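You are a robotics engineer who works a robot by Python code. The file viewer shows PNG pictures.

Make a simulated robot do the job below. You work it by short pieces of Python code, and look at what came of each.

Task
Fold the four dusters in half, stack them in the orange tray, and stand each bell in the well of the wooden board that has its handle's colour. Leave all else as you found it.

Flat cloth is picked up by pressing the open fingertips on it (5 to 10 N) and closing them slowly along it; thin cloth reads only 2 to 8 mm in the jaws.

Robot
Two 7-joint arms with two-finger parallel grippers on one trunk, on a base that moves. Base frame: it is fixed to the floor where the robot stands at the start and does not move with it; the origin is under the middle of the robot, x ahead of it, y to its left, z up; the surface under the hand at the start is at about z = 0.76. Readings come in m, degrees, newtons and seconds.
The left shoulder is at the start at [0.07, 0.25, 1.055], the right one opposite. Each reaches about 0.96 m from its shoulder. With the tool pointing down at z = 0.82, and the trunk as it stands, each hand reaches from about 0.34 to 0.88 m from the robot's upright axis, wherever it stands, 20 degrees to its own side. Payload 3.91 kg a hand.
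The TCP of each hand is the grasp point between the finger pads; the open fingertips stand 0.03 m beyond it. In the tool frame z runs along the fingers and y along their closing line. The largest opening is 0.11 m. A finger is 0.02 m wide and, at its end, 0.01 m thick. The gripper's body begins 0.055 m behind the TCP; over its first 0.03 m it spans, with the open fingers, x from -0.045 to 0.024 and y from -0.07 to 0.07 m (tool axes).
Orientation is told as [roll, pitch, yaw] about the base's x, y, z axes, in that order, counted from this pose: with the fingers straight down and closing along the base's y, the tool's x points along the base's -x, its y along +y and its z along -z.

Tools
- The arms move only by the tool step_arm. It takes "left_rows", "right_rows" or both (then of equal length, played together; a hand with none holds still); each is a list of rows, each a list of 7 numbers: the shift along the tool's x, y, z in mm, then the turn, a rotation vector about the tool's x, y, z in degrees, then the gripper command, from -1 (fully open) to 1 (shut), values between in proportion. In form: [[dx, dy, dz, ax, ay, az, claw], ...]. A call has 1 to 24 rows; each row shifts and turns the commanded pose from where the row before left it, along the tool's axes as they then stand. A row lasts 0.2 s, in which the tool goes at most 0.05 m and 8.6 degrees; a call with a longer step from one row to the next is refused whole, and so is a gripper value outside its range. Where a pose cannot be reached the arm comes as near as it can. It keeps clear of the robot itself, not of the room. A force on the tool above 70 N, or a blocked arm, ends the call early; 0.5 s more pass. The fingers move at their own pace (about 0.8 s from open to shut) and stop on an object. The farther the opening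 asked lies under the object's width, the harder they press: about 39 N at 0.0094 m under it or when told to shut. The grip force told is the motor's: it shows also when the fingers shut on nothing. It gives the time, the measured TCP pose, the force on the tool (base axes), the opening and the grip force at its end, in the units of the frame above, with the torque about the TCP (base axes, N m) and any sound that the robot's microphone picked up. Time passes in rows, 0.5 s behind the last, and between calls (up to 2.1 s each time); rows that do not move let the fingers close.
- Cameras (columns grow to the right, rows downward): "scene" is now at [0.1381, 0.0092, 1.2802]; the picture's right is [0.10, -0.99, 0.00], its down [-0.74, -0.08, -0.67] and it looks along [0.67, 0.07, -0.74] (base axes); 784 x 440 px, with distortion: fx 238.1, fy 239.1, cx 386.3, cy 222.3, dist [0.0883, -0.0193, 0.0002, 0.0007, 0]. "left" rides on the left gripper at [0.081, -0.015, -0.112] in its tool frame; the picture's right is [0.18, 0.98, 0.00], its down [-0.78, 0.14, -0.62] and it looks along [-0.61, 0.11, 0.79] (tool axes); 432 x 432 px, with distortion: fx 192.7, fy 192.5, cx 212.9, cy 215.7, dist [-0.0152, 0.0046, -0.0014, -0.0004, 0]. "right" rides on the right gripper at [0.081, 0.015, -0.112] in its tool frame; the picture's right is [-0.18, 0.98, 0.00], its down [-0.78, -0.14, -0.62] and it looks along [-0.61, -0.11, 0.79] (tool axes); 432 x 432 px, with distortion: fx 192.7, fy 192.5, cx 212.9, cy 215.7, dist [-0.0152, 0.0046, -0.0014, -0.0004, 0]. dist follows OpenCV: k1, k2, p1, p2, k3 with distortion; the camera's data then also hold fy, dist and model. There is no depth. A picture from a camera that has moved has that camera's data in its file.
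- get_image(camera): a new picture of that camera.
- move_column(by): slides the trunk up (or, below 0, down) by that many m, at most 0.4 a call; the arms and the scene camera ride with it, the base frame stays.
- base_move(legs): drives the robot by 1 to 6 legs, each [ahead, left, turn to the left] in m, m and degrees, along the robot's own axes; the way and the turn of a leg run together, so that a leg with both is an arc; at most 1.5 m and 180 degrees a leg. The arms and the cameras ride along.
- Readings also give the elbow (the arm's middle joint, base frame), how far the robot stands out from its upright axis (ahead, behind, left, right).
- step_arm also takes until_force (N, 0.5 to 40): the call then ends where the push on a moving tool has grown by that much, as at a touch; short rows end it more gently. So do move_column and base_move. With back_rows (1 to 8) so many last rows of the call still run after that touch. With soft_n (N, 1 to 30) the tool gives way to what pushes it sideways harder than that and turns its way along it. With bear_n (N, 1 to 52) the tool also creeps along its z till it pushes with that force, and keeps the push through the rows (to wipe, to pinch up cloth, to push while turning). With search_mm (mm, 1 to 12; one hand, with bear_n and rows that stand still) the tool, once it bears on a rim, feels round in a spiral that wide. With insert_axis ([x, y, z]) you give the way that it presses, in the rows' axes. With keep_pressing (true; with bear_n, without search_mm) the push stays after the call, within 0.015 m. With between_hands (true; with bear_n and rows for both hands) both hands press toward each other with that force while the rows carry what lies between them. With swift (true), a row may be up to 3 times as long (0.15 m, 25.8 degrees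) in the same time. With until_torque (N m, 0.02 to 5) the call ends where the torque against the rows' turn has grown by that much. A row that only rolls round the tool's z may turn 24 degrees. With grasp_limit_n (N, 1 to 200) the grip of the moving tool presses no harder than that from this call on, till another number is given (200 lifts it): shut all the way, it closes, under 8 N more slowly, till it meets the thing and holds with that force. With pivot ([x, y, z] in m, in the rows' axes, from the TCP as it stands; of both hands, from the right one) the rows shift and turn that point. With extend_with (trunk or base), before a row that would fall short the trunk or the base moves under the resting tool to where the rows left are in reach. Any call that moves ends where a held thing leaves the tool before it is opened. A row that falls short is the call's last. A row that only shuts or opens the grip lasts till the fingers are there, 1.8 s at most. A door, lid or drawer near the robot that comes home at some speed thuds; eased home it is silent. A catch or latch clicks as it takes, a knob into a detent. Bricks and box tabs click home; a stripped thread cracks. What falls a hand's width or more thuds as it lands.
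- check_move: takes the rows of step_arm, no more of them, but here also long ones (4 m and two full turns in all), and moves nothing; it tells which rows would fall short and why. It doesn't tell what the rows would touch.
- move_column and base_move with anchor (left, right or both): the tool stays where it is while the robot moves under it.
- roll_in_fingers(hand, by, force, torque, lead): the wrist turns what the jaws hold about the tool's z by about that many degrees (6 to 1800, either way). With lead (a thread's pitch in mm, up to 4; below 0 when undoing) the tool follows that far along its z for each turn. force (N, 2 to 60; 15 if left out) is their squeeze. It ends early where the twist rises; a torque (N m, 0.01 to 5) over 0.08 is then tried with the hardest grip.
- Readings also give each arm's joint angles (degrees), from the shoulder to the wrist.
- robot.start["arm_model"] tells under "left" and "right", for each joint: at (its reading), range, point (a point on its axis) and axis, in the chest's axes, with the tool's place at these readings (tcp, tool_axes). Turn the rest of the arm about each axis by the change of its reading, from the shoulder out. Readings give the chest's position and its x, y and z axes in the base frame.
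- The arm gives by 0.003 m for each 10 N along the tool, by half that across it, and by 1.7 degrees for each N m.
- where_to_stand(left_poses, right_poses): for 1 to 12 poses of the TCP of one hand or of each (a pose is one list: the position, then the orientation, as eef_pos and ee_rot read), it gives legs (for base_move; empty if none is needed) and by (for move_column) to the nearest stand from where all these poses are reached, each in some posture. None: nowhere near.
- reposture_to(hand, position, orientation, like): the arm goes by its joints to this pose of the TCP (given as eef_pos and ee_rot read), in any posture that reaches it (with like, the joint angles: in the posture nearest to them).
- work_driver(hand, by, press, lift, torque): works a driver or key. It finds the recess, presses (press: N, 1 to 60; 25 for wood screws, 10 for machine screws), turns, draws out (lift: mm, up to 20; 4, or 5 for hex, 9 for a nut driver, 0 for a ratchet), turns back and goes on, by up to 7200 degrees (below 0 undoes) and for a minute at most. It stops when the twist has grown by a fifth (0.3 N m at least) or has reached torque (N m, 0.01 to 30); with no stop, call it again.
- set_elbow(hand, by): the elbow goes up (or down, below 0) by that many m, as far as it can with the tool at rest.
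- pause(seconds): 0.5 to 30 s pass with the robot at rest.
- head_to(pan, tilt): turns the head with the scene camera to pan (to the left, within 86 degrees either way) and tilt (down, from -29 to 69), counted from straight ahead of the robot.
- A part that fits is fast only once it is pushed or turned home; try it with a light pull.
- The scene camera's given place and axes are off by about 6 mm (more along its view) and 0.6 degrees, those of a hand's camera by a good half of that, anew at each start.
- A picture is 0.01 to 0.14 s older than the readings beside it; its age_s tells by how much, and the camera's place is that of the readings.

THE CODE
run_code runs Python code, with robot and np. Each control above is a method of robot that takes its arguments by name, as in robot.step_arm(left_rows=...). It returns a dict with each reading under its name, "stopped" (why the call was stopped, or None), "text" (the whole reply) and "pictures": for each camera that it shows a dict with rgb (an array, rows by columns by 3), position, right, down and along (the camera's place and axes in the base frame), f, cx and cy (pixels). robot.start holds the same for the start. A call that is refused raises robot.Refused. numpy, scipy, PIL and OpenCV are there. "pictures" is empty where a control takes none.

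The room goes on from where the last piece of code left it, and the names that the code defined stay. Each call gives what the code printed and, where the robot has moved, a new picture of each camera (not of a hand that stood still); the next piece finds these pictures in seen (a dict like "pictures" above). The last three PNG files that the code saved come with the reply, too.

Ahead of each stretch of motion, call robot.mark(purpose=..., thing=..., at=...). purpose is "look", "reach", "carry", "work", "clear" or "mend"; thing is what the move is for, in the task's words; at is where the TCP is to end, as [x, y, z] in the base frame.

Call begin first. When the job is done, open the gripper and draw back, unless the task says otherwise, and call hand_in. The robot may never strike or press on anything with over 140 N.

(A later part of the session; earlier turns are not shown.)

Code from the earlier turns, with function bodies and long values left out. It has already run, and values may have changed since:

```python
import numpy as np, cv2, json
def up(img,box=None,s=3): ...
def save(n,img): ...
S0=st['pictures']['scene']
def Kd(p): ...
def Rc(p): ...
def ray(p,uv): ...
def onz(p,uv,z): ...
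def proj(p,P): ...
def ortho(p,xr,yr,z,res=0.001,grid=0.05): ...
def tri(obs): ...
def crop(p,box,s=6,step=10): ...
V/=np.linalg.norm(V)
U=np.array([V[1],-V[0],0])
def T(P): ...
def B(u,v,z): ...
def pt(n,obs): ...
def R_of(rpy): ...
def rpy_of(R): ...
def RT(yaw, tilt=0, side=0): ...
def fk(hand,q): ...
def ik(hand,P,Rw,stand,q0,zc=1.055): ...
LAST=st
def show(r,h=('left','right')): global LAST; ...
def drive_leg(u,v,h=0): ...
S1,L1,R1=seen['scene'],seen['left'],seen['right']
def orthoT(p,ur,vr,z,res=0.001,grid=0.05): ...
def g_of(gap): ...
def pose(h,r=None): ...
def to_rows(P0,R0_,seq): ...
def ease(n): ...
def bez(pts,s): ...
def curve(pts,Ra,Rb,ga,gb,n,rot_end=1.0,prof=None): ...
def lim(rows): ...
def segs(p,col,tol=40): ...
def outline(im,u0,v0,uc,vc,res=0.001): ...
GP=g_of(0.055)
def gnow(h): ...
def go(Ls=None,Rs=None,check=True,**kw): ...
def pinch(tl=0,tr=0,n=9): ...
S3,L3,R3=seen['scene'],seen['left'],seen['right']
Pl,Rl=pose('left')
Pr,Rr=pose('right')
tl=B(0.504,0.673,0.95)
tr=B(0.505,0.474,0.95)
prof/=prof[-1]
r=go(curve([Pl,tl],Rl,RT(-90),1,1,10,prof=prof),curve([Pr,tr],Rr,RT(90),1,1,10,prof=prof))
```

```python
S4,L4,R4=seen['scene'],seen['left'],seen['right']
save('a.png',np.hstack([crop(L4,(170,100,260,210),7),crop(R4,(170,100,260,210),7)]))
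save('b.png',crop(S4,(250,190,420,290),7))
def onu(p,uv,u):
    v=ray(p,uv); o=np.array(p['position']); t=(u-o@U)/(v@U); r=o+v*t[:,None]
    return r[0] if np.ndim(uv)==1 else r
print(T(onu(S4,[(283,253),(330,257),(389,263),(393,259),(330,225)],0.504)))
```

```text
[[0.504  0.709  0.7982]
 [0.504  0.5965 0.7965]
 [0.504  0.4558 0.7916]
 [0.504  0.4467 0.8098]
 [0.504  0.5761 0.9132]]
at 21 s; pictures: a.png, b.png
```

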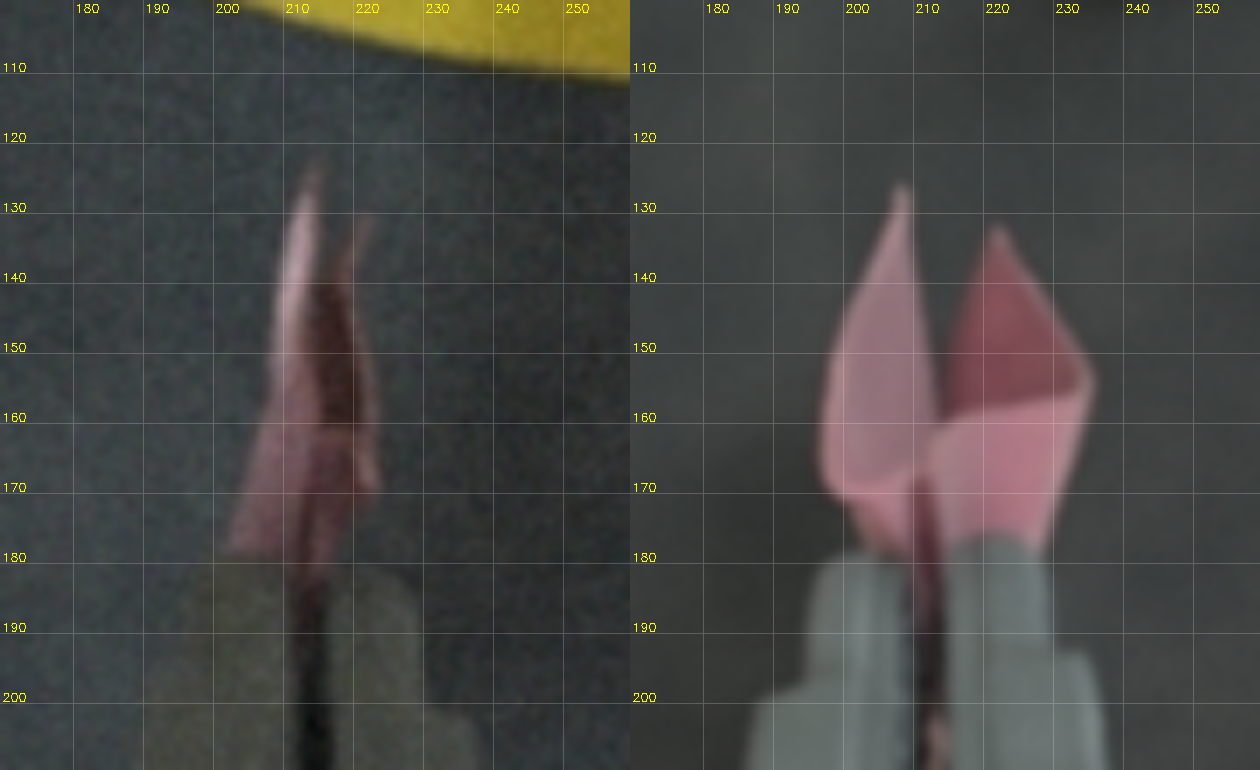

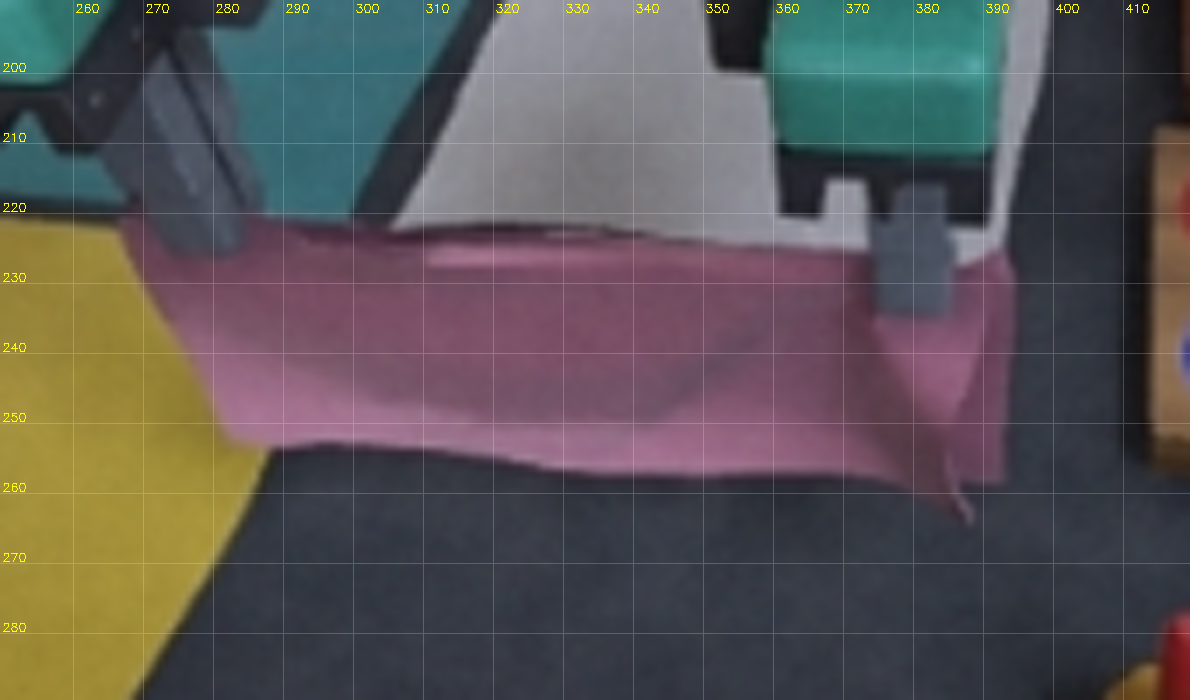

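```python
print('cam housing',T(onu(S4,[(452,168),(443,183),(440,157)],0.49)))
P,res=tri([(S0,(537.5,135.3)),(S1,(595,136.5))]); print('tube top',T(P),res)
VT=0.229; HV=0.0995
def tcp_at(u,v,z,R): return B(u,v,z)-0.03*R[:,2]
def both_tip(u,z,t,vc=VT,hv=None):
    hv=hv or HV
    Ra,Rb=RT(-90,t),RT(90,t)
    return (tcp_at(u,vc+hv,z,Ra),Ra),(tcp_at(u,vc-hv,z,Rb),Rb)
Pl,Rl=pose('left');Pr,Rr=pose('right')
(a,Ra),(b,Rb)=both_tip(0.862,0.935,35)
c1=B(0.16,0,0.07); c2=B(-0.04,0.10,0.06)
Ls=curve([Pl,Pl+c1,a+c2,a],Rl,Ra,1,1,18); Rs=curve([Pr,Pr+c1,b+c2,b],Rr,Rb,1,1,18)
for s in Rs[::2]: print(T(s[0]+0.03*s[1][:,2]))
c=go(Ls,Rs,check='only')
```

```text
cam housing [[0.49   0.368  1.0733]
 [0.49   0.3756 1.0463]
 [0.49   0.3875 1.0898]]
tube top [ 0.8029 -0.0108  0.9684] [array([-0.,  0.]), array([ 0., -0.])]
[0.5218 0.4735 0.9234]
[0.5774 0.4596 0.9434]
[0.6318 0.4299 0.9587]
[0.6809 0.3903 0.9684]
[0.7249 0.3447 0.9731]
[0.7645 0.2953 0.9734]
[0.8001 0.2434 0.9688]
[0.8318 0.1901 0.9585]
[0.8562 0.1423 0.9417]
{'left_rows': (18, (np.float64(31.1), np.float64(2.1))), 'right_rows': (18, (np.float64(31.1), np.float64(2.1)))}
every row is in reach
at 22 s; pictures: scene
```

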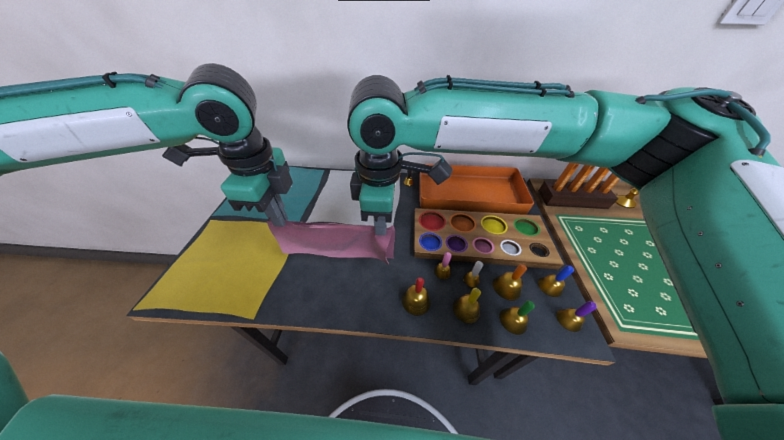

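```python
c1=B(0.16,0,0.07); c2=B(-0.07,0.08,0.075)
Ls=curve([Pl,Pl+c1,a+c2,a],Rl,Ra,1,1,18); Rs=curve([Pr,Pr+c1,b+c2,b],Rr,Rb,1,1,18)
robot.mark(purpose='carry',thing='pink duster',at=both_tip(0.785,0.775,20)[0][0].tolist())
r=go(Ls,Rs)
```

```text
{'left_rows': (18, (np.float64(31.0), np.float64(2.1))), 'right_rows': (18, (np.float64(31.0), np.float64(2.1)))}
t 26.8 stopped None
  left T [0.8451 0.3286 0.9602] rot [35.1, 0.2, -111.5] F [0.0, -0.3, 0.0] gap 0.0027 gf 38.9 q [100.4, -1.9, -98.0, 58.1, 71.5, -71.7, -25.0]
  right T [0.8444 0.129  0.9592] rot [-34.9, -0.2, 68.5] F [0.2, 0.1, -0.8] gap 0.0038 gf 9.3 q [93.6, 43.2, -86.1, 82.7, 68.9, -69.6, -47.7]
at 27 s; pictures: scene, right, left
```

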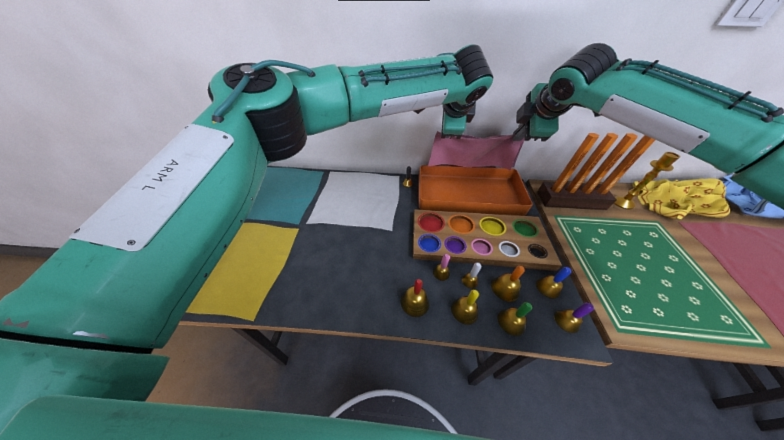

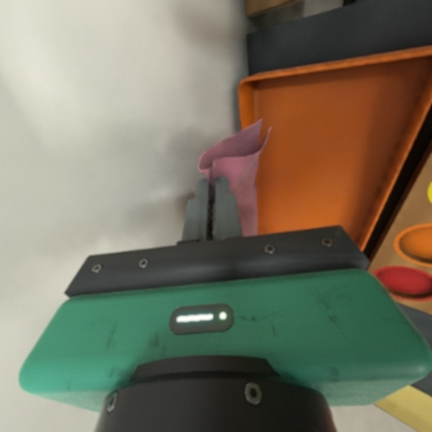

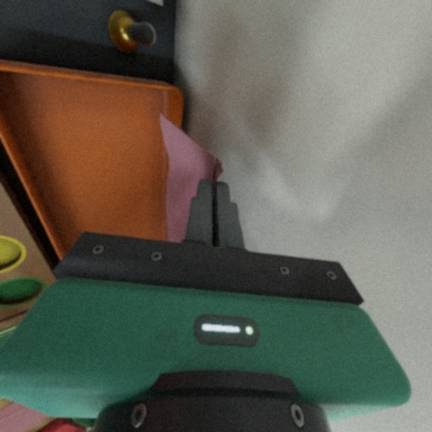

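```python
S5,L5,R5=seen['scene'],seen['left'],seen['right']
save('a.png',np.hstack([orthoT(L5,(0.70,0.95),(0.2,0.48),0.80,0.0005,0.025),orthoT(R5,(0.70,0.95),(0.0,0.28),0.80,0.0005,0.025)]))
save('b.png',crop(S5,(400,110,560,220),7))
pt('left corner',[(L5,(160,113)),(S5,(427.5,165))])
pt('right corner',[(R5,(271,127)),(S5,(513,168))])
pt('right corner far',[(R5,(262,119)),(S5,(513,168))])
```

```text
left corner [0.8594 0.3621 0.8311] [array([-0.1, -0.4]), array([ 0.1, -0. ])]
right corner [0.8488 0.1092 0.8396] [array([-0.7,  0.8]), array([0.2, 0.3])]
right corner far [0.8618 0.1032 0.8311] [array([-0.4,  0.5]), array([0.1, 0.2])]
at 27 s; pictures: a.png, b.png
```

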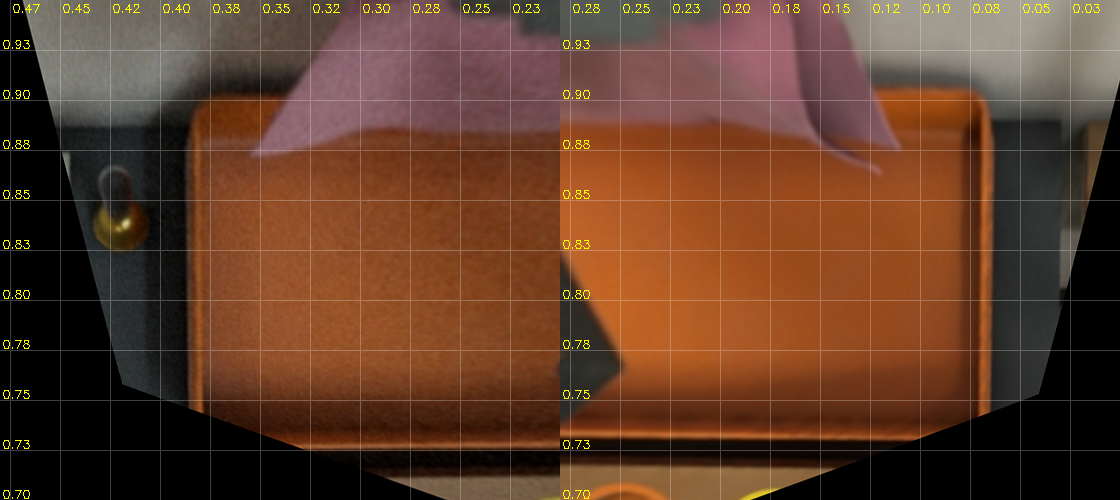

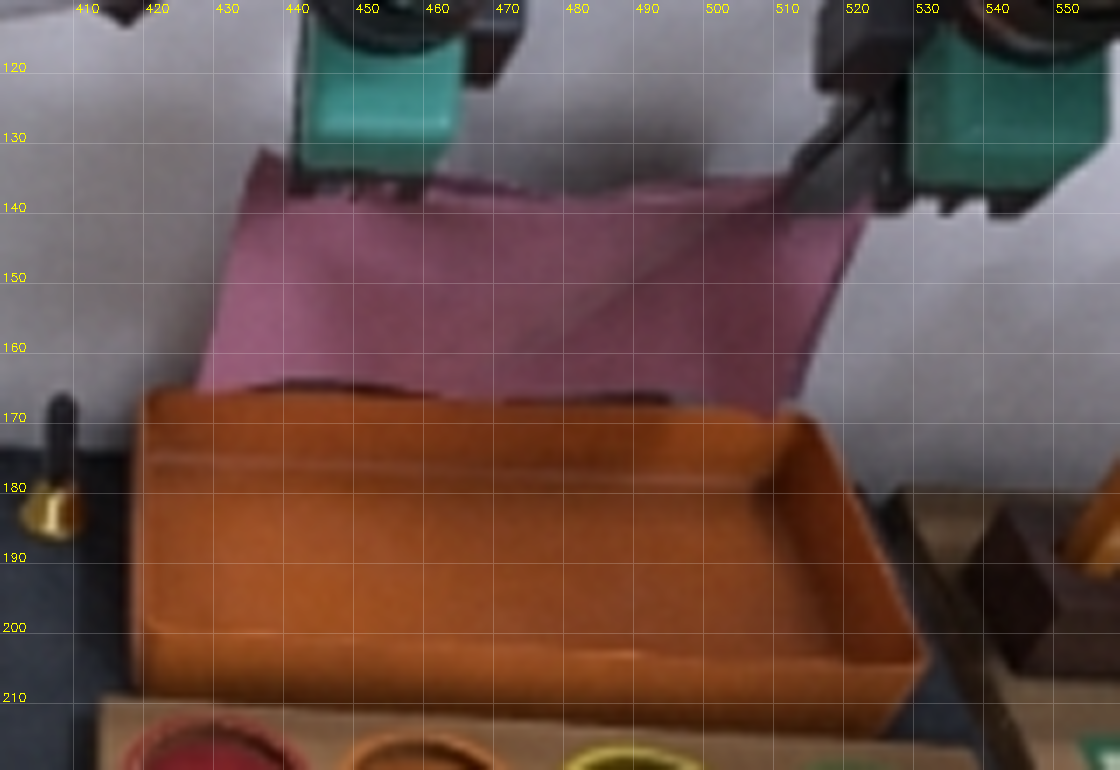

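```python
VT=0.226
def lay_seq(zf,L=0.104,u_far=0.878,u_end=0.775,t0=35,t1=15,zend=0.009,n1=5,n2=13):
    Pl,Rl=pose('left');Pr,Rr=pose('right')
    f=T((Pl+0.03*Rl[:,2]+Pr+0.03*Rr[:,2])/2)
    A=np.array([u_far,zf+L+0.006]); E=np.array([u_end,zf+zend])
    Ls=[];Rs=[]
    for s in np.cumsum([0.6,1,1,1,0.6][:n1])/np.sum([0.6,1,1,1,0.6][:n1]):
        p=bez([f[[0,2]],A+[0.001,0.03],A],s); l,r_=both_tip(p[0],p[1],t0,f[1]+(VT-f[1])*s); Ls.append((*l,1)); Rs.append((*r_,1))
    w=np.ones(n2); w[-1]=0.5; w[-2]=0.8
    for s in np.cumsum(w)/w.sum():
        p=bez([A,A+[-0.035,-0.014],E+[0.012,0.035],E],s); l,r_=both_tip(p[0],p[1],t0+(t1-t0)*s,VT); Ls.append((*l,1)); Rs.append((*r_,1))
    return Ls,Rs
Ls,Rs=lay_seq(0.763)
for s in Rs: print(T(s[0]+0.03*s[1][:,2]))
robot.mark(purpose='carry',thing='pink duster',at=Ls[-1][0].tolist())
r=go(Ls,Rs)
```

```text
[0.8664 0.129  0.926 ]
[0.8723 0.1283 0.911 ]
[0.8761 0.1276 0.8962]
[0.8779 0.1269 0.8816]
[0.878  0.1265 0.873 ]
[0.8691 0.1265 0.8689]
[0.8595 0.1265 0.8634]
[0.8496 0.1265 0.8568]
[0.8394 0.1265 0.8492]
[0.8293 0.1265 0.8408]
[0.8193 0.1265 0.8318]
[0.8098 0.1265 0.8223]
[0.8009 0.1265 0.8126]
[0.7929 0.1265 0.8028]
[0.7859 0.1265 0.7931]
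[0.7802 0.1265 0.7836]
[0.7767 0.1265 0.7763]
[0.775  0.1265 0.772 ]
{'left_rows': (18, (np.float64(16.2), np.float64(1.6))), 'right_rows': (18, (np.float64(16.2), np.float64(1.6)))}
t 31.6 stopped None
  left T [0.7667 0.3242 0.8022] rot [15.1, -0.3, -111.5] F [-0.2, -0.3, 2.8] gap 0.0027 gf 39.1 q [89.0, -0.9, -99.4, 62.5, 79.4, -74.3, -23.5]
  right T [0.7671 0.126  0.8008] rot [-15.1, 0.2, 68.5] F [0.2, -0.1, 0.2] gap 0.0038 gf 9.0 q [84.4, 45.4, -91.5, 86.6, 75.6, -73.1, -46.7]
at 32 s; pictures: scene, right, left
```

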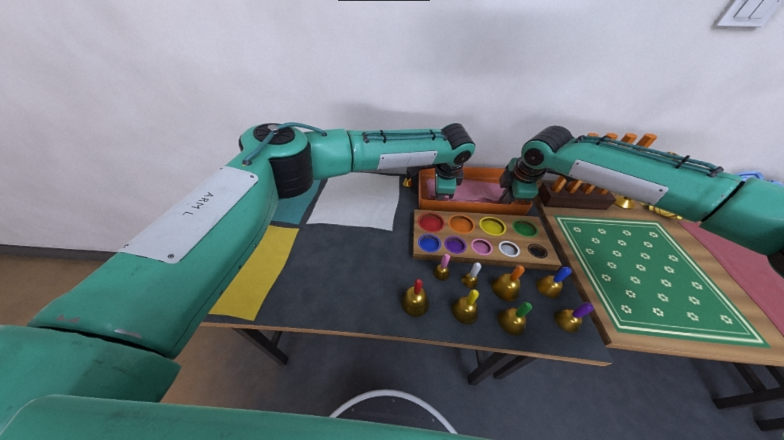

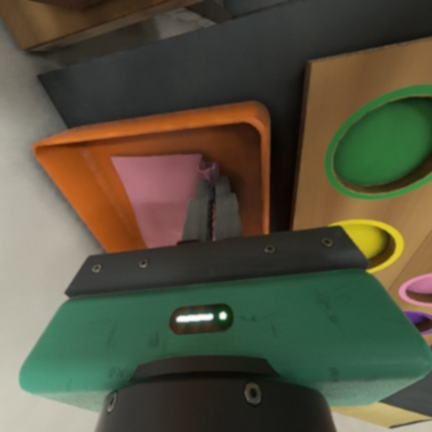

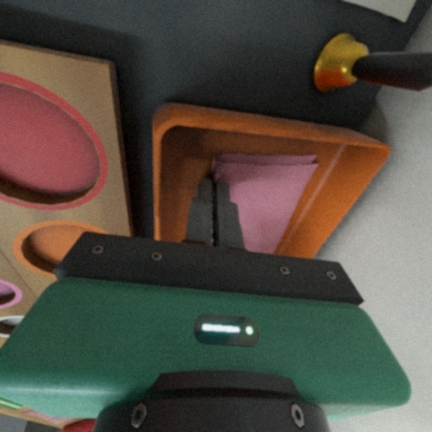

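```python
def release_seq(gap=0.02,up_=0.085):
    out=[]
    for h in ('left','right'):
        P,R=pose(h); z=R[:,2]; g=g_of(gap)
        P1=P-0.004*z
        s=[(P-0.002*z,R,g),(P1,R,g),(P1,R,g),(P1-0.003*z,R,g)]
        Pe=P1-up_*z
        s+=curve([P1-0.003*z,Pe],R,R,g,g,5,prof=np.array([0.08,0.26,0.53,0.82,1]))
        out.append(s)
    return out
Ls,Rs=release_seq()
robot.mark(purpose='clear',thing='pink duster',at=Ls[-1][0].tolist())
r=go(Ls,Rs)
S6,L6,R6=seen_=[robot.get_image(camera=c)['pictures'][c] for c in ('scene','left','right')]
save('a.png',np.hstack([orthoT(L6,(0.70,0.95),(0.15,0.45),0.77,0.0005,0.025),orthoT(R6,(0.70,0.95),(0.0,0.30),0.77,0.0005,0.025)]))
save('b.png',up(S6['rgb'],(400,130,560,230),7))
```

```text
{'left_rows': (9, (np.float64(23.8), np.float64(0.0))), 'right_rows': (9, (np.float64(23.8), np.float64(0.0)))}
t 33.9 stopped None
  left T [0.7444 0.3246 0.8868] rot [15.1, -0.3, -111.5] F [0.0, -0.1, 0.0] gap 0.0198 gf 0.1 q [95.2, 1.5, -95.5, 69.3, 82.6, -80.8, -20.7]
  right T [0.7442 0.126  0.8866] rot [-15.1, 0.1, 68.4] F [-0.3, -0.1, 0.0] gap 0.0198 gf 0.1 q [90.3, 48.4, -88.0, 92.6, 79.5, -81.3, -45.4]
at 34 s; pictures: scene, right, left, a.png, b.png
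```

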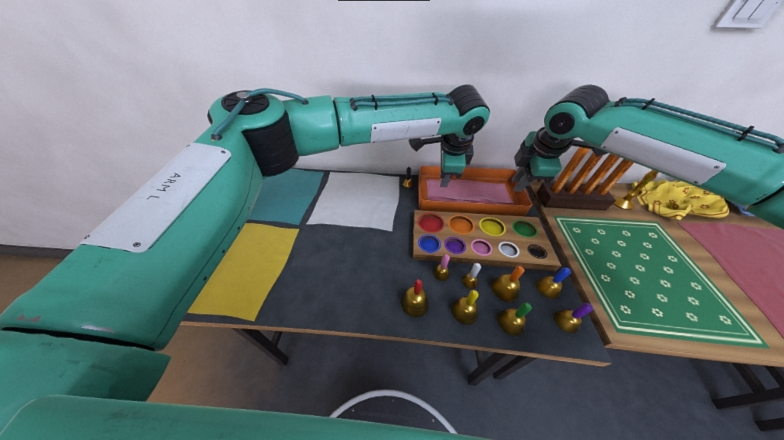

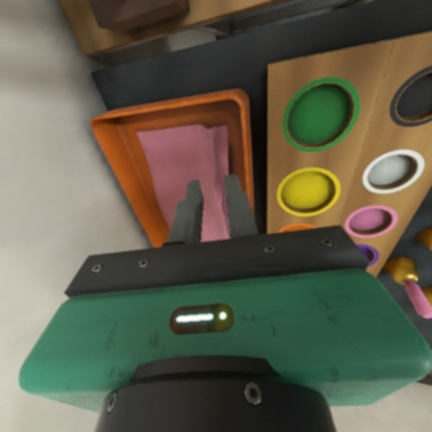

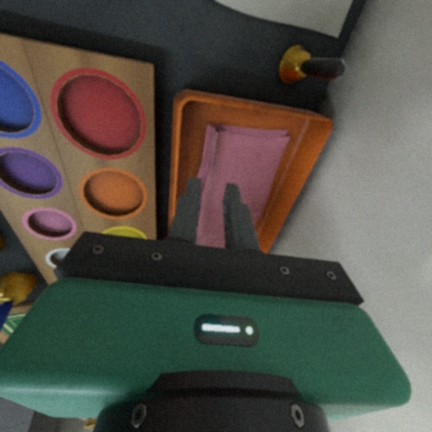

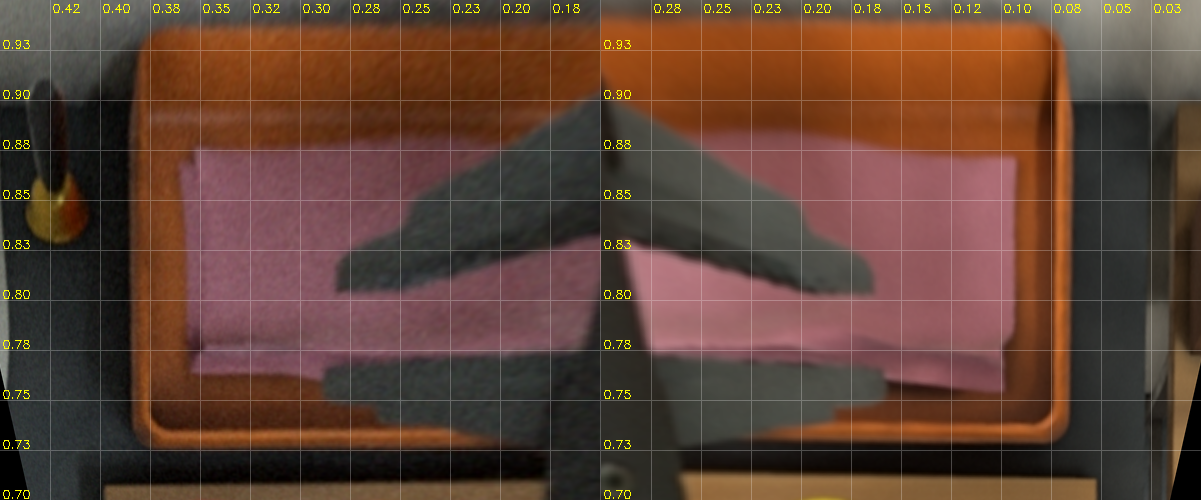

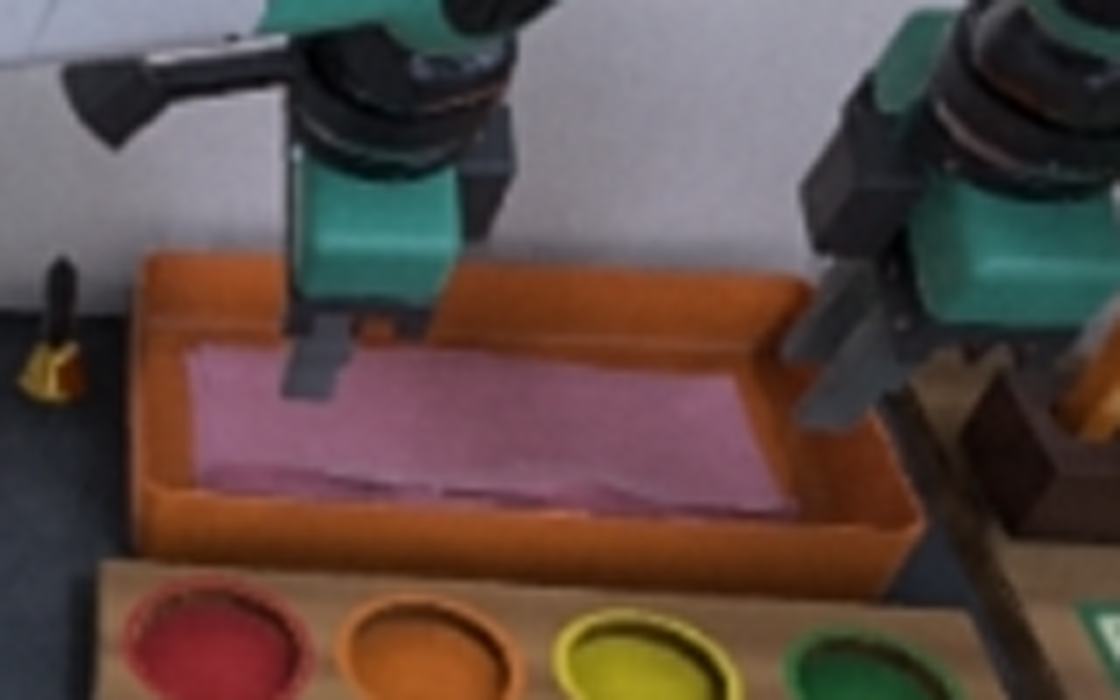

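```python
save('a.png',np.hstack([crop(L6,(165,100,300,260),5),crop(R6,(125,100,260,260),5)]))
pt('ridge left end',[(L6,(206.5,125)),(S6,(427.7,196.5))])
pt('ridge right end',[(R6,(227.5,126.5)),(S6,(513.7,201.5))])
pt('far right corner',[(R6,(137,132)),(S6,(504.7,183.3))])
```

```text
ridge left end [0.7578 0.358  0.7903] [array([0. , 0.6]), array([-0.2,  0. ])]
ridge right end [0.7555 0.1023 0.7852] [array([-4.7,  6.6]), array([2., 2.])]
far right corner [0.8797 0.0964 0.7593] [array([-0.8,  0.8]), array([0.2, 0.4])]
at 34 s; pictures: a.png
```

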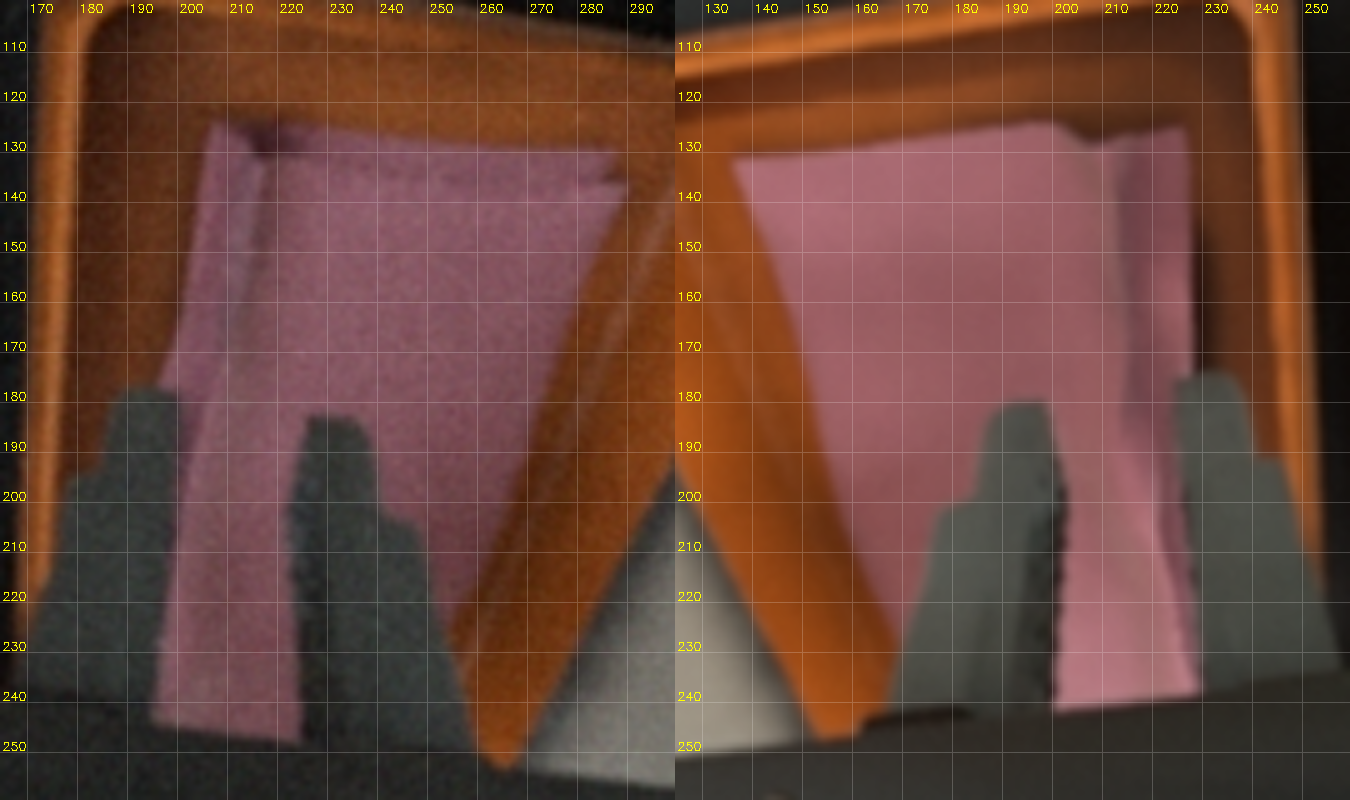

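```python
Pl,Rl=pose('left');Pr,Rr=pose('right')
tl=B(0.772,0.676,0.865); tr=B(0.771,0.477,0.865)
g0=g_of(0.02)
Ls=curve([Pl,Pl+B(0,0.05,0.04),tl+B(0,-0.04,0.06),tl],Rl,RT(-90),g0,GP,11)
Rs=curve([Pr,Pr+B(0,0.05,0.04),tr+B(0,-0.04,0.06),tr],Rr,RT(90),g0,GP,11)
robot.mark(purpose='reach',thing='white duster',at=B(0.772,0.676,0.79).tolist())
r=go(Ls,Rs)
def grab(): return [robot.get_image(camera=c)['pictures'][c] for c in ('scene','left','right')]
S7,L7,R7=grab()
save('a.png',np.hstack([orthoT(L7,(0.60,0.95),(0.55,0.85),0.76,0.0005,0.025),orthoT(R7,(0.60,0.95),(0.33,0.63),0.76,0.0005,0.025)]))
```

```text
{'left_rows': (11, (np.float64(37.7), np.float64(1.5))), 'right_rows': (11, (np.float64(37.7), np.float64(1.5)))}
t 37.3 stopped None
  left T [0.773  0.6759 0.8657] rot [-0.2, 0.3, -111.8] F [0.0, -0.1, -0.1] gap 0.0547 gf 0.1 q [94.2, 35.9, -96.2, 74.8, 93.9, -87.4, -51.4]
  right T [0.7716 0.4796 0.8651] rot [0.2, 0.0, 68.2] F [-0.2, 0.0, 0.3] gap 0.0547 gf 0.0 q [90.5, -0.3, -89.9, 53.3, 90.2, -90.3, -36.3]
at 37 s; pictures: scene, right, left, a.png
```

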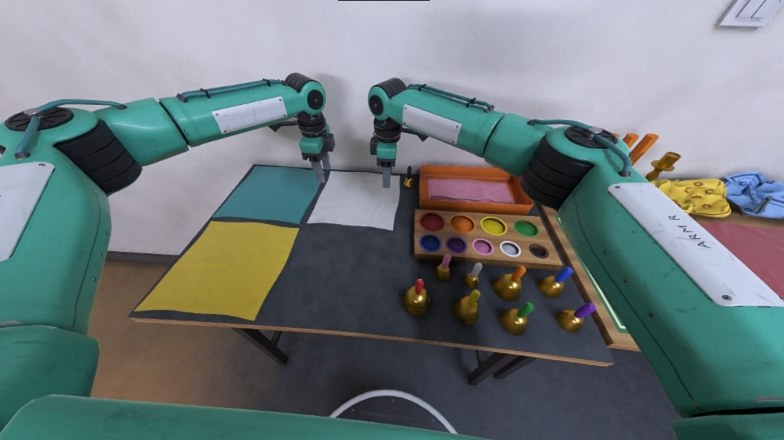

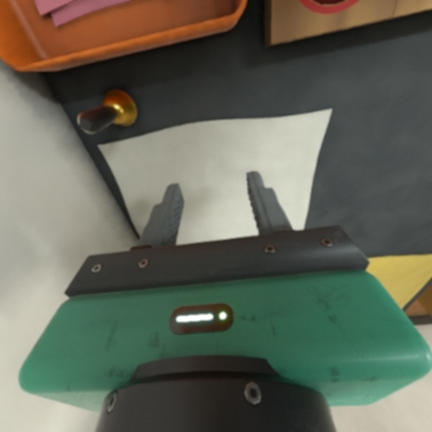

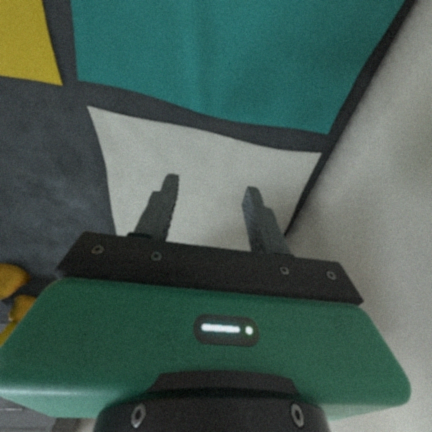

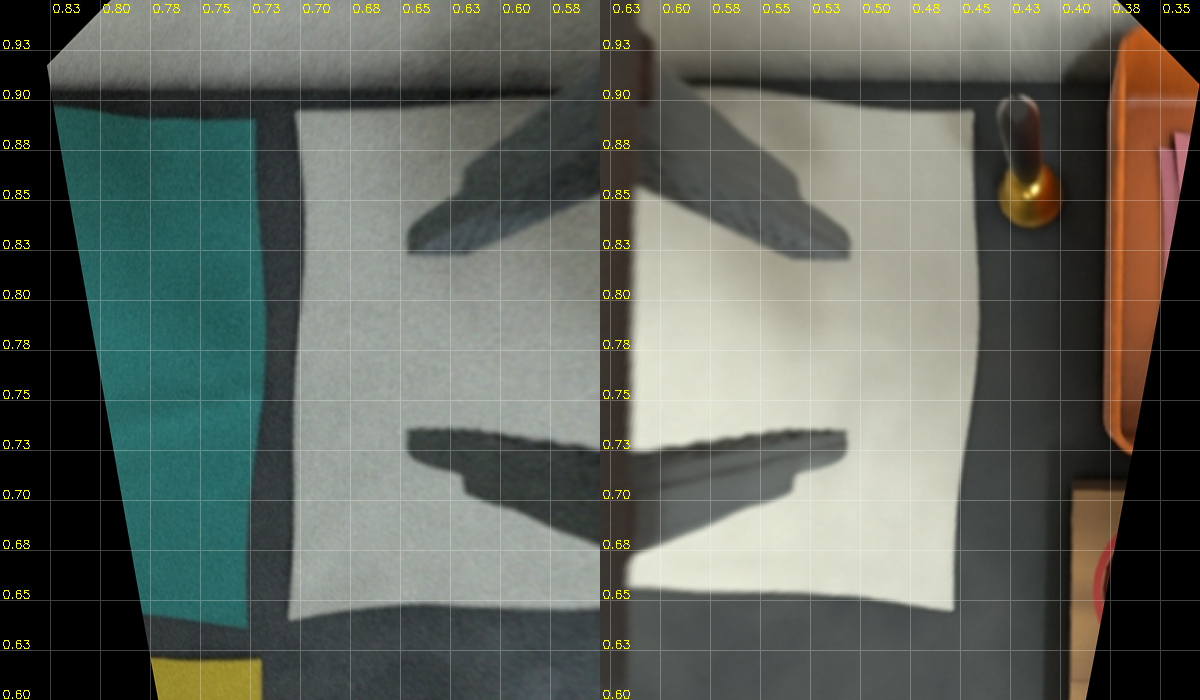

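```python
def touch(name,ul,vl,ur,vr):
    Pl,Rl=pose('left');Pr,Rr=pose('right')
    tl=B(ul,vl,0.797); tr=B(ur,vr,0.797)
    robot.mark(purpose='reach',thing=name,at=B(ul,vl,0.79).tolist())
    r=go(curve([Pl,tl],Rl,RT(-90),GP,GP,4),curve([Pr,tr],Rr,RT(90,0.2),GP,GP,4))
    still=[[0,0,0,0,0,0,GP]]*5
    r=robot.step_arm(left_rows=still,right_rows=still,bear_n=7); show(r)
    tq=[float(np.array(r[h+'_wrist_torque'])@V) for h in ('left','right')]; print('torque V',tq)
    return r,tq
r,tq=touch('white duster',0.771,0.676,0.773,0.474)
if min(r['left_ft_force'][2],r['right_ft_force'][2])>4:
    robot.mark(purpose='work',thing='white duster',at=LAST['left_eef_pos'])
    r=pinch(*[float(np.clip(-2*t,-0.4,0.4)) for t in tq],n=7)
```

```text
{'left_rows': (4, (np.float64(22.5), np.float64(0.1))), 'right_rows': (4, (np.float64(22.4), np.float64(0.2)))}
t 39.2 stopped None
  left T [0.7705 0.6758 0.7977] rot [0.1, -0.2, -111.3] F [-0.1, 0.0, 0.1] gap 0.0547 gf 0.0 q [88.2, 36.1, -96.5, 74.8, 90.4, -81.9, -50.8]
  right T [0.7733 0.4717 0.7975] rot [-0.3, 0.1, 68.7] F [-0.2, -0.2, 0.2] gap 0.0547 gf 0.1 q [85.0, 0.3, -91.2, 53.2, 86.2, -85.7, -37.4]
t 40.4 stopped None
  left T [0.7708 0.6759 0.7907] rot [0.1, -0.1, -111.3] F [0.6, 0.9, 8.2] gap 0.0547 gf 0.0 q [87.5, 35.8, -96.5, 74.2, 90.0, -81.5, -51.1]
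  right T [0.7729 0.4724 0.79  ] rot [-0.4, 0.0, 68.7] F [0.5, 0.1, 8.1] gap 0.0547 gf 0.1 q [84.2, 0.1, -91.3, 52.7, 85.7, -85.1, -37.6]
torque V [0.13510692927633905, 0.03328658356608834]
t 48.2 stopped None
  left T [0.7706 0.6756 0.7908] rot [0.0, -0.4, -111.3] F [-1.2, -0.7, 5.7] gap 0.0087 gf 5.7 q [87.2, 35.8, -96.0, 74.1, 90.0, -81.7, -51.1]
  right T [0.7725 0.4723 0.79  ] rot [-0.4, 0.1, 68.7] F [0.2, -0.1, 6.6] gap 0.008 gf 4.4 q [84.1, 0.1, -90.9, 52.8, 85.3, -85.4, -37.5]
at 48 s; pictures: scene, right, left
```

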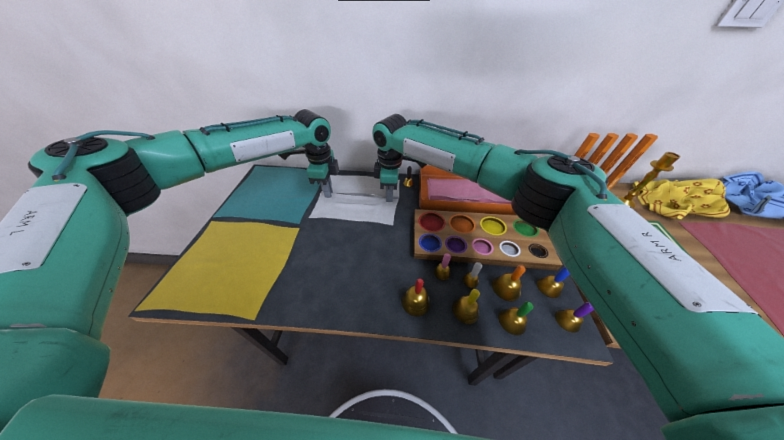

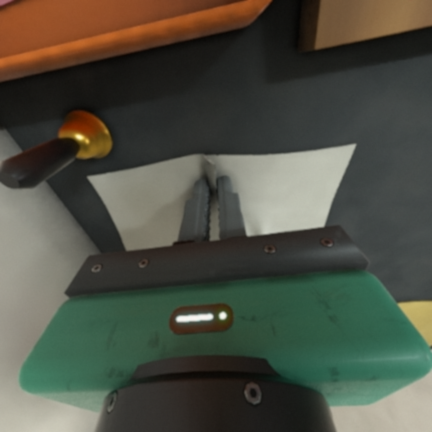

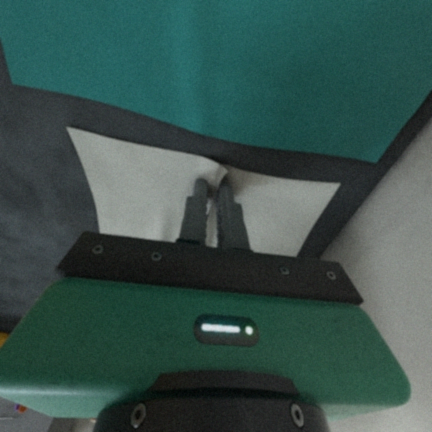

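```python
S8,L8,R8=seen['scene'],seen['left'],seen['right']
print(T(onz(L8,[(66,126.5),(340.5,183)],0.76)),T(onz(R8,[(86.5,176),(356,143.5)],0.76)))
def lift(name,z=0.945):
    global HV
    Pl,Rl=pose('left');Pr,Rr=pose('right')
    HV=(Pl-Pr)@V/2; print('HV',HV)
    tl=Pl.copy();tl[2]=z;tr=Pr.copy();tr[2]=z
    robot.mark(purpose='work',thing=name,at=tl.tolist())
    prof=np.cumsum([0.05,0.05,0.15,0.5,0.9,1,1,1,1,0.9,0.6]);prof/=prof[-1]
    return go(curve([Pl,tl],Rl,RT(-90),1,1,11,prof=prof),curve([Pr,tr],Rr,RT(90),1,1,11,prof=prof))
r=lift('white duster')
if r['stopped'] is None and min(r['left_finger_gap'],r['right_finger_gap'])>0.0015:
    Pl,Rl=pose('left');Pr,Rr=pose('right')
    (a,Ra),(b,Rb)=both_tip(0.862,0.935,35,VT)
    c1=B(0,-0.08,0.05); c2=B(-0.07,0.06,0.06)
    robot.mark(purpose='carry',thing='white duster',at=both_tip(0.775,0.778,15,VT)[0][0].tolist())
    r=go(curve([Pl,Pl+c1,a+c2,a],Rl,Ra,1,1,15),curve([Pr,Pr+c1,b+c2,b],Rr,Rb,1,1,15))
S9,L9,R9=grab()
save('a.png',np.hstack([orthoT(L9,(0.70,0.95),(0.2,0.48),0.80,0.0005,0.025),orthoT(R9,(0.70,0.95),(0.0,0.28),0.80,0.0005,0.025)]))
save('b.png',crop(S9,(400,110,560,220),7))
```

```text
[[0.6617 0.7062 0.76  ]
 [0.8743 0.7012 0.76  ]] [[0.8711 0.4433 0.76  ]
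 [0.6638 0.4529 0.76  ]]
HV 0.10163669690408
{'left_rows': (11, (np.float64(21.6), np.float64(0.1))), 'right_rows': (11, (np.float64(21.7), np.float64(0.1)))}
t 50.9 stopped None
  left T [0.7713 0.6757 0.9412] rot [-0.3, 0.4, -111.7] F [-0.2, -0.3, -0.2] gap 0.0023 gf 26.6 q [98.6, 35.6, -92.5, 73.9, 95.7, -94.7, -51.6]
  right T [0.7735 0.472  0.9424] rot [-0.1, 0.1, 68.7] F [-0.1, 0.2, -0.3] gap 0.0023 gf 27.8 q [95.2, -0.1, -85.8, 52.4, 91.2, -96.4, -37.7]
{'left_rows': (15, (np.float64(27.5), np.float64(2.6))), 'right_rows': (15, (np.float64(27.4), np.float64(2.5)))}
t 55.5 stopped None
  left T [0.8455 0.328  0.9611] rot [35.1, -0.4, -111.2] F [0.0, -0.2, 0.1] gap 0.0019 gf 25.2 q [99.7, -1.8, -96.4, 58.0, 70.3, -72.3, -24.9]
  right T [0.843  0.124  0.9581] rot [-34.7, -0.3, 68.1] F [0.6, 0.2, -1.0] gap 0.0023 gf 27.9 q [93.3, 43.7, -85.7, 82.8, 68.9, -69.9, -47.8]
at 56 s; pictures: scene, right, left, a.png, b.png
```

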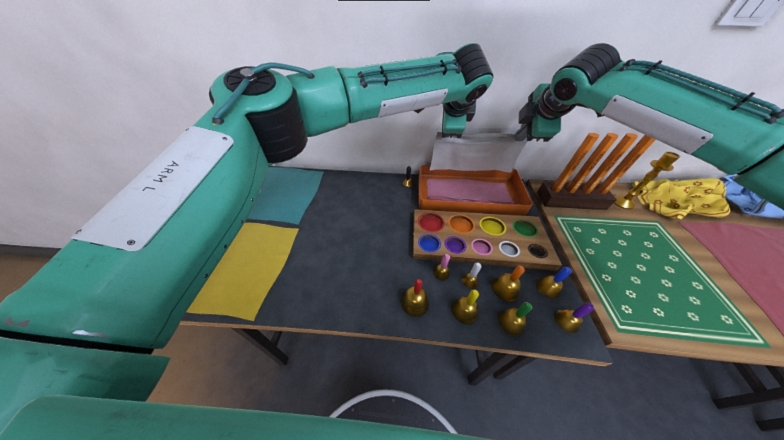

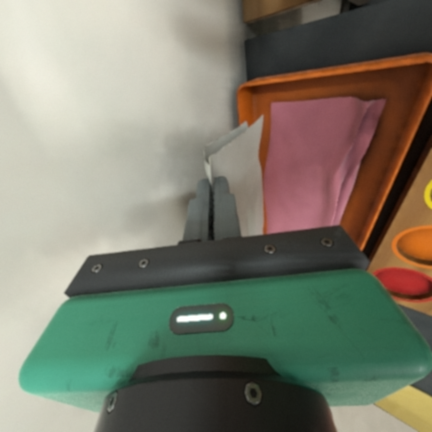

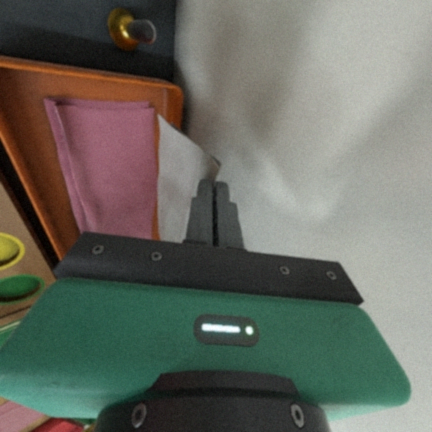

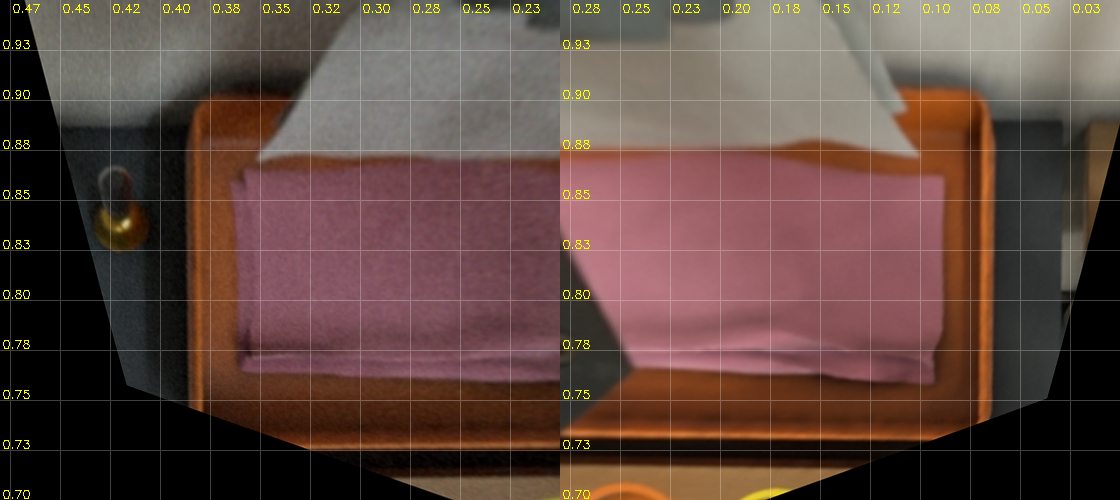

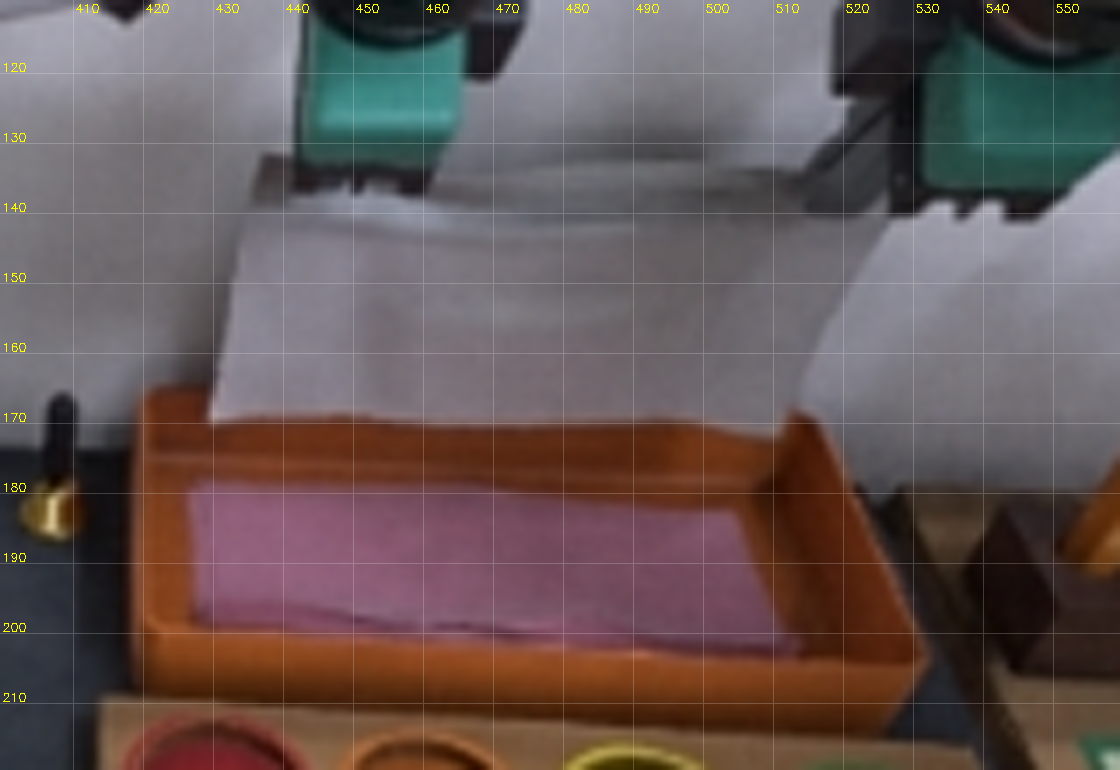

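```python
pt('left corner',[(L9,(158,114)),(S9,(429.3,170))])
pt('right corner',[(R9,(263.5,114)),(S9,(511,172))])
Ls,Rs=lay_seq(0.769,L=0.113,u_far=0.879,u_end=0.773,zend=0.012)
robot.mark(purpose='carry',thing='white duster',at=Ls[-1][0].tolist())
r=go(Ls,Rs)
```

```text
left corner [0.8684 0.353  0.8056] [array([-0. , -0.1]), array([ 0., -0.])]
right corner [0.8677 0.0991 0.8107] [array([-1.2,  1.4]), array([0.4, 0.4])]
{'left_rows': (18, (np.float64(13.4), np.float64(1.6))), 'right_rows': (18, (np.float64(13.4), np.float64(1.6)))}
t 59.8 stopped None
  left T [0.765  0.3284 0.8095] rot [14.8, 0.5, -111.8] F [0.0, -0.1, 0.3] gap 0.0019 gf 25.3 q [88.2, -0.2, -96.8, 63.3, 77.5, -77.0, -24.1]
  right T [0.7652 0.1236 0.8095] rot [-15.0, 0.2, 68.6] F [-0.2, -0.3, -0.4] gap 0.0023 gf 28.2 q [84.1, 45.9, -89.8, 87.1, 75.6, -74.5, -47.2]
at 60 s; pictures: scene, right, left
```

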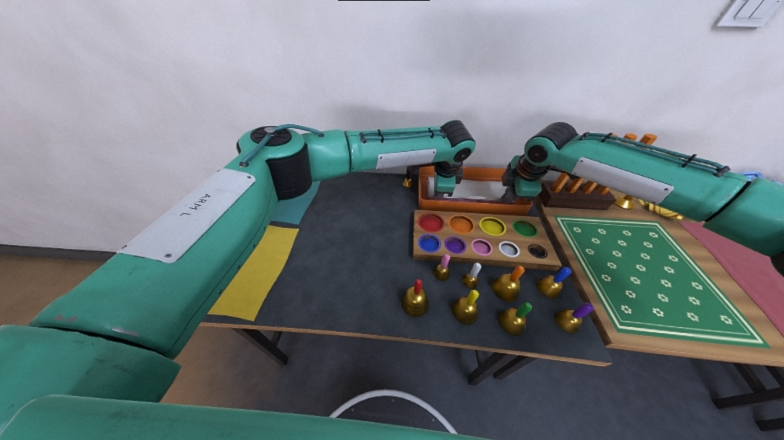

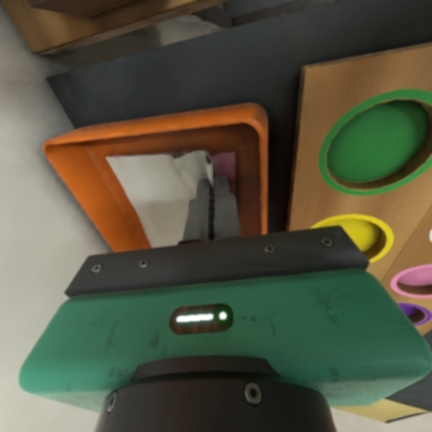

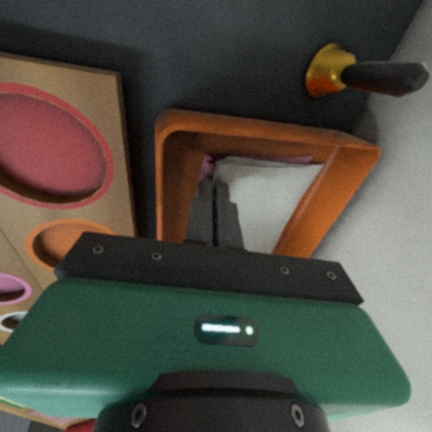

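```python
Sa,La,Ra_=seen['scene'],seen['left'],seen['right']
save('a.png',np.hstack([crop(La,(150,110,380,270),3),crop(Ra_,(50,100,280,260),3)]))
save('b.png',np.hstack([orthoT(La,(0.70,0.95),(0.2,0.48),0.772,0.0005,0.025),orthoT(Ra_,(0.70,0.95),(0.0,0.28),0.772,0.0005,0.025)]))
save('c.png',crop(Sa,(400,140,560,220),7))
```

```text
at 60 s; pictures: a.png, b.png, c.png
```

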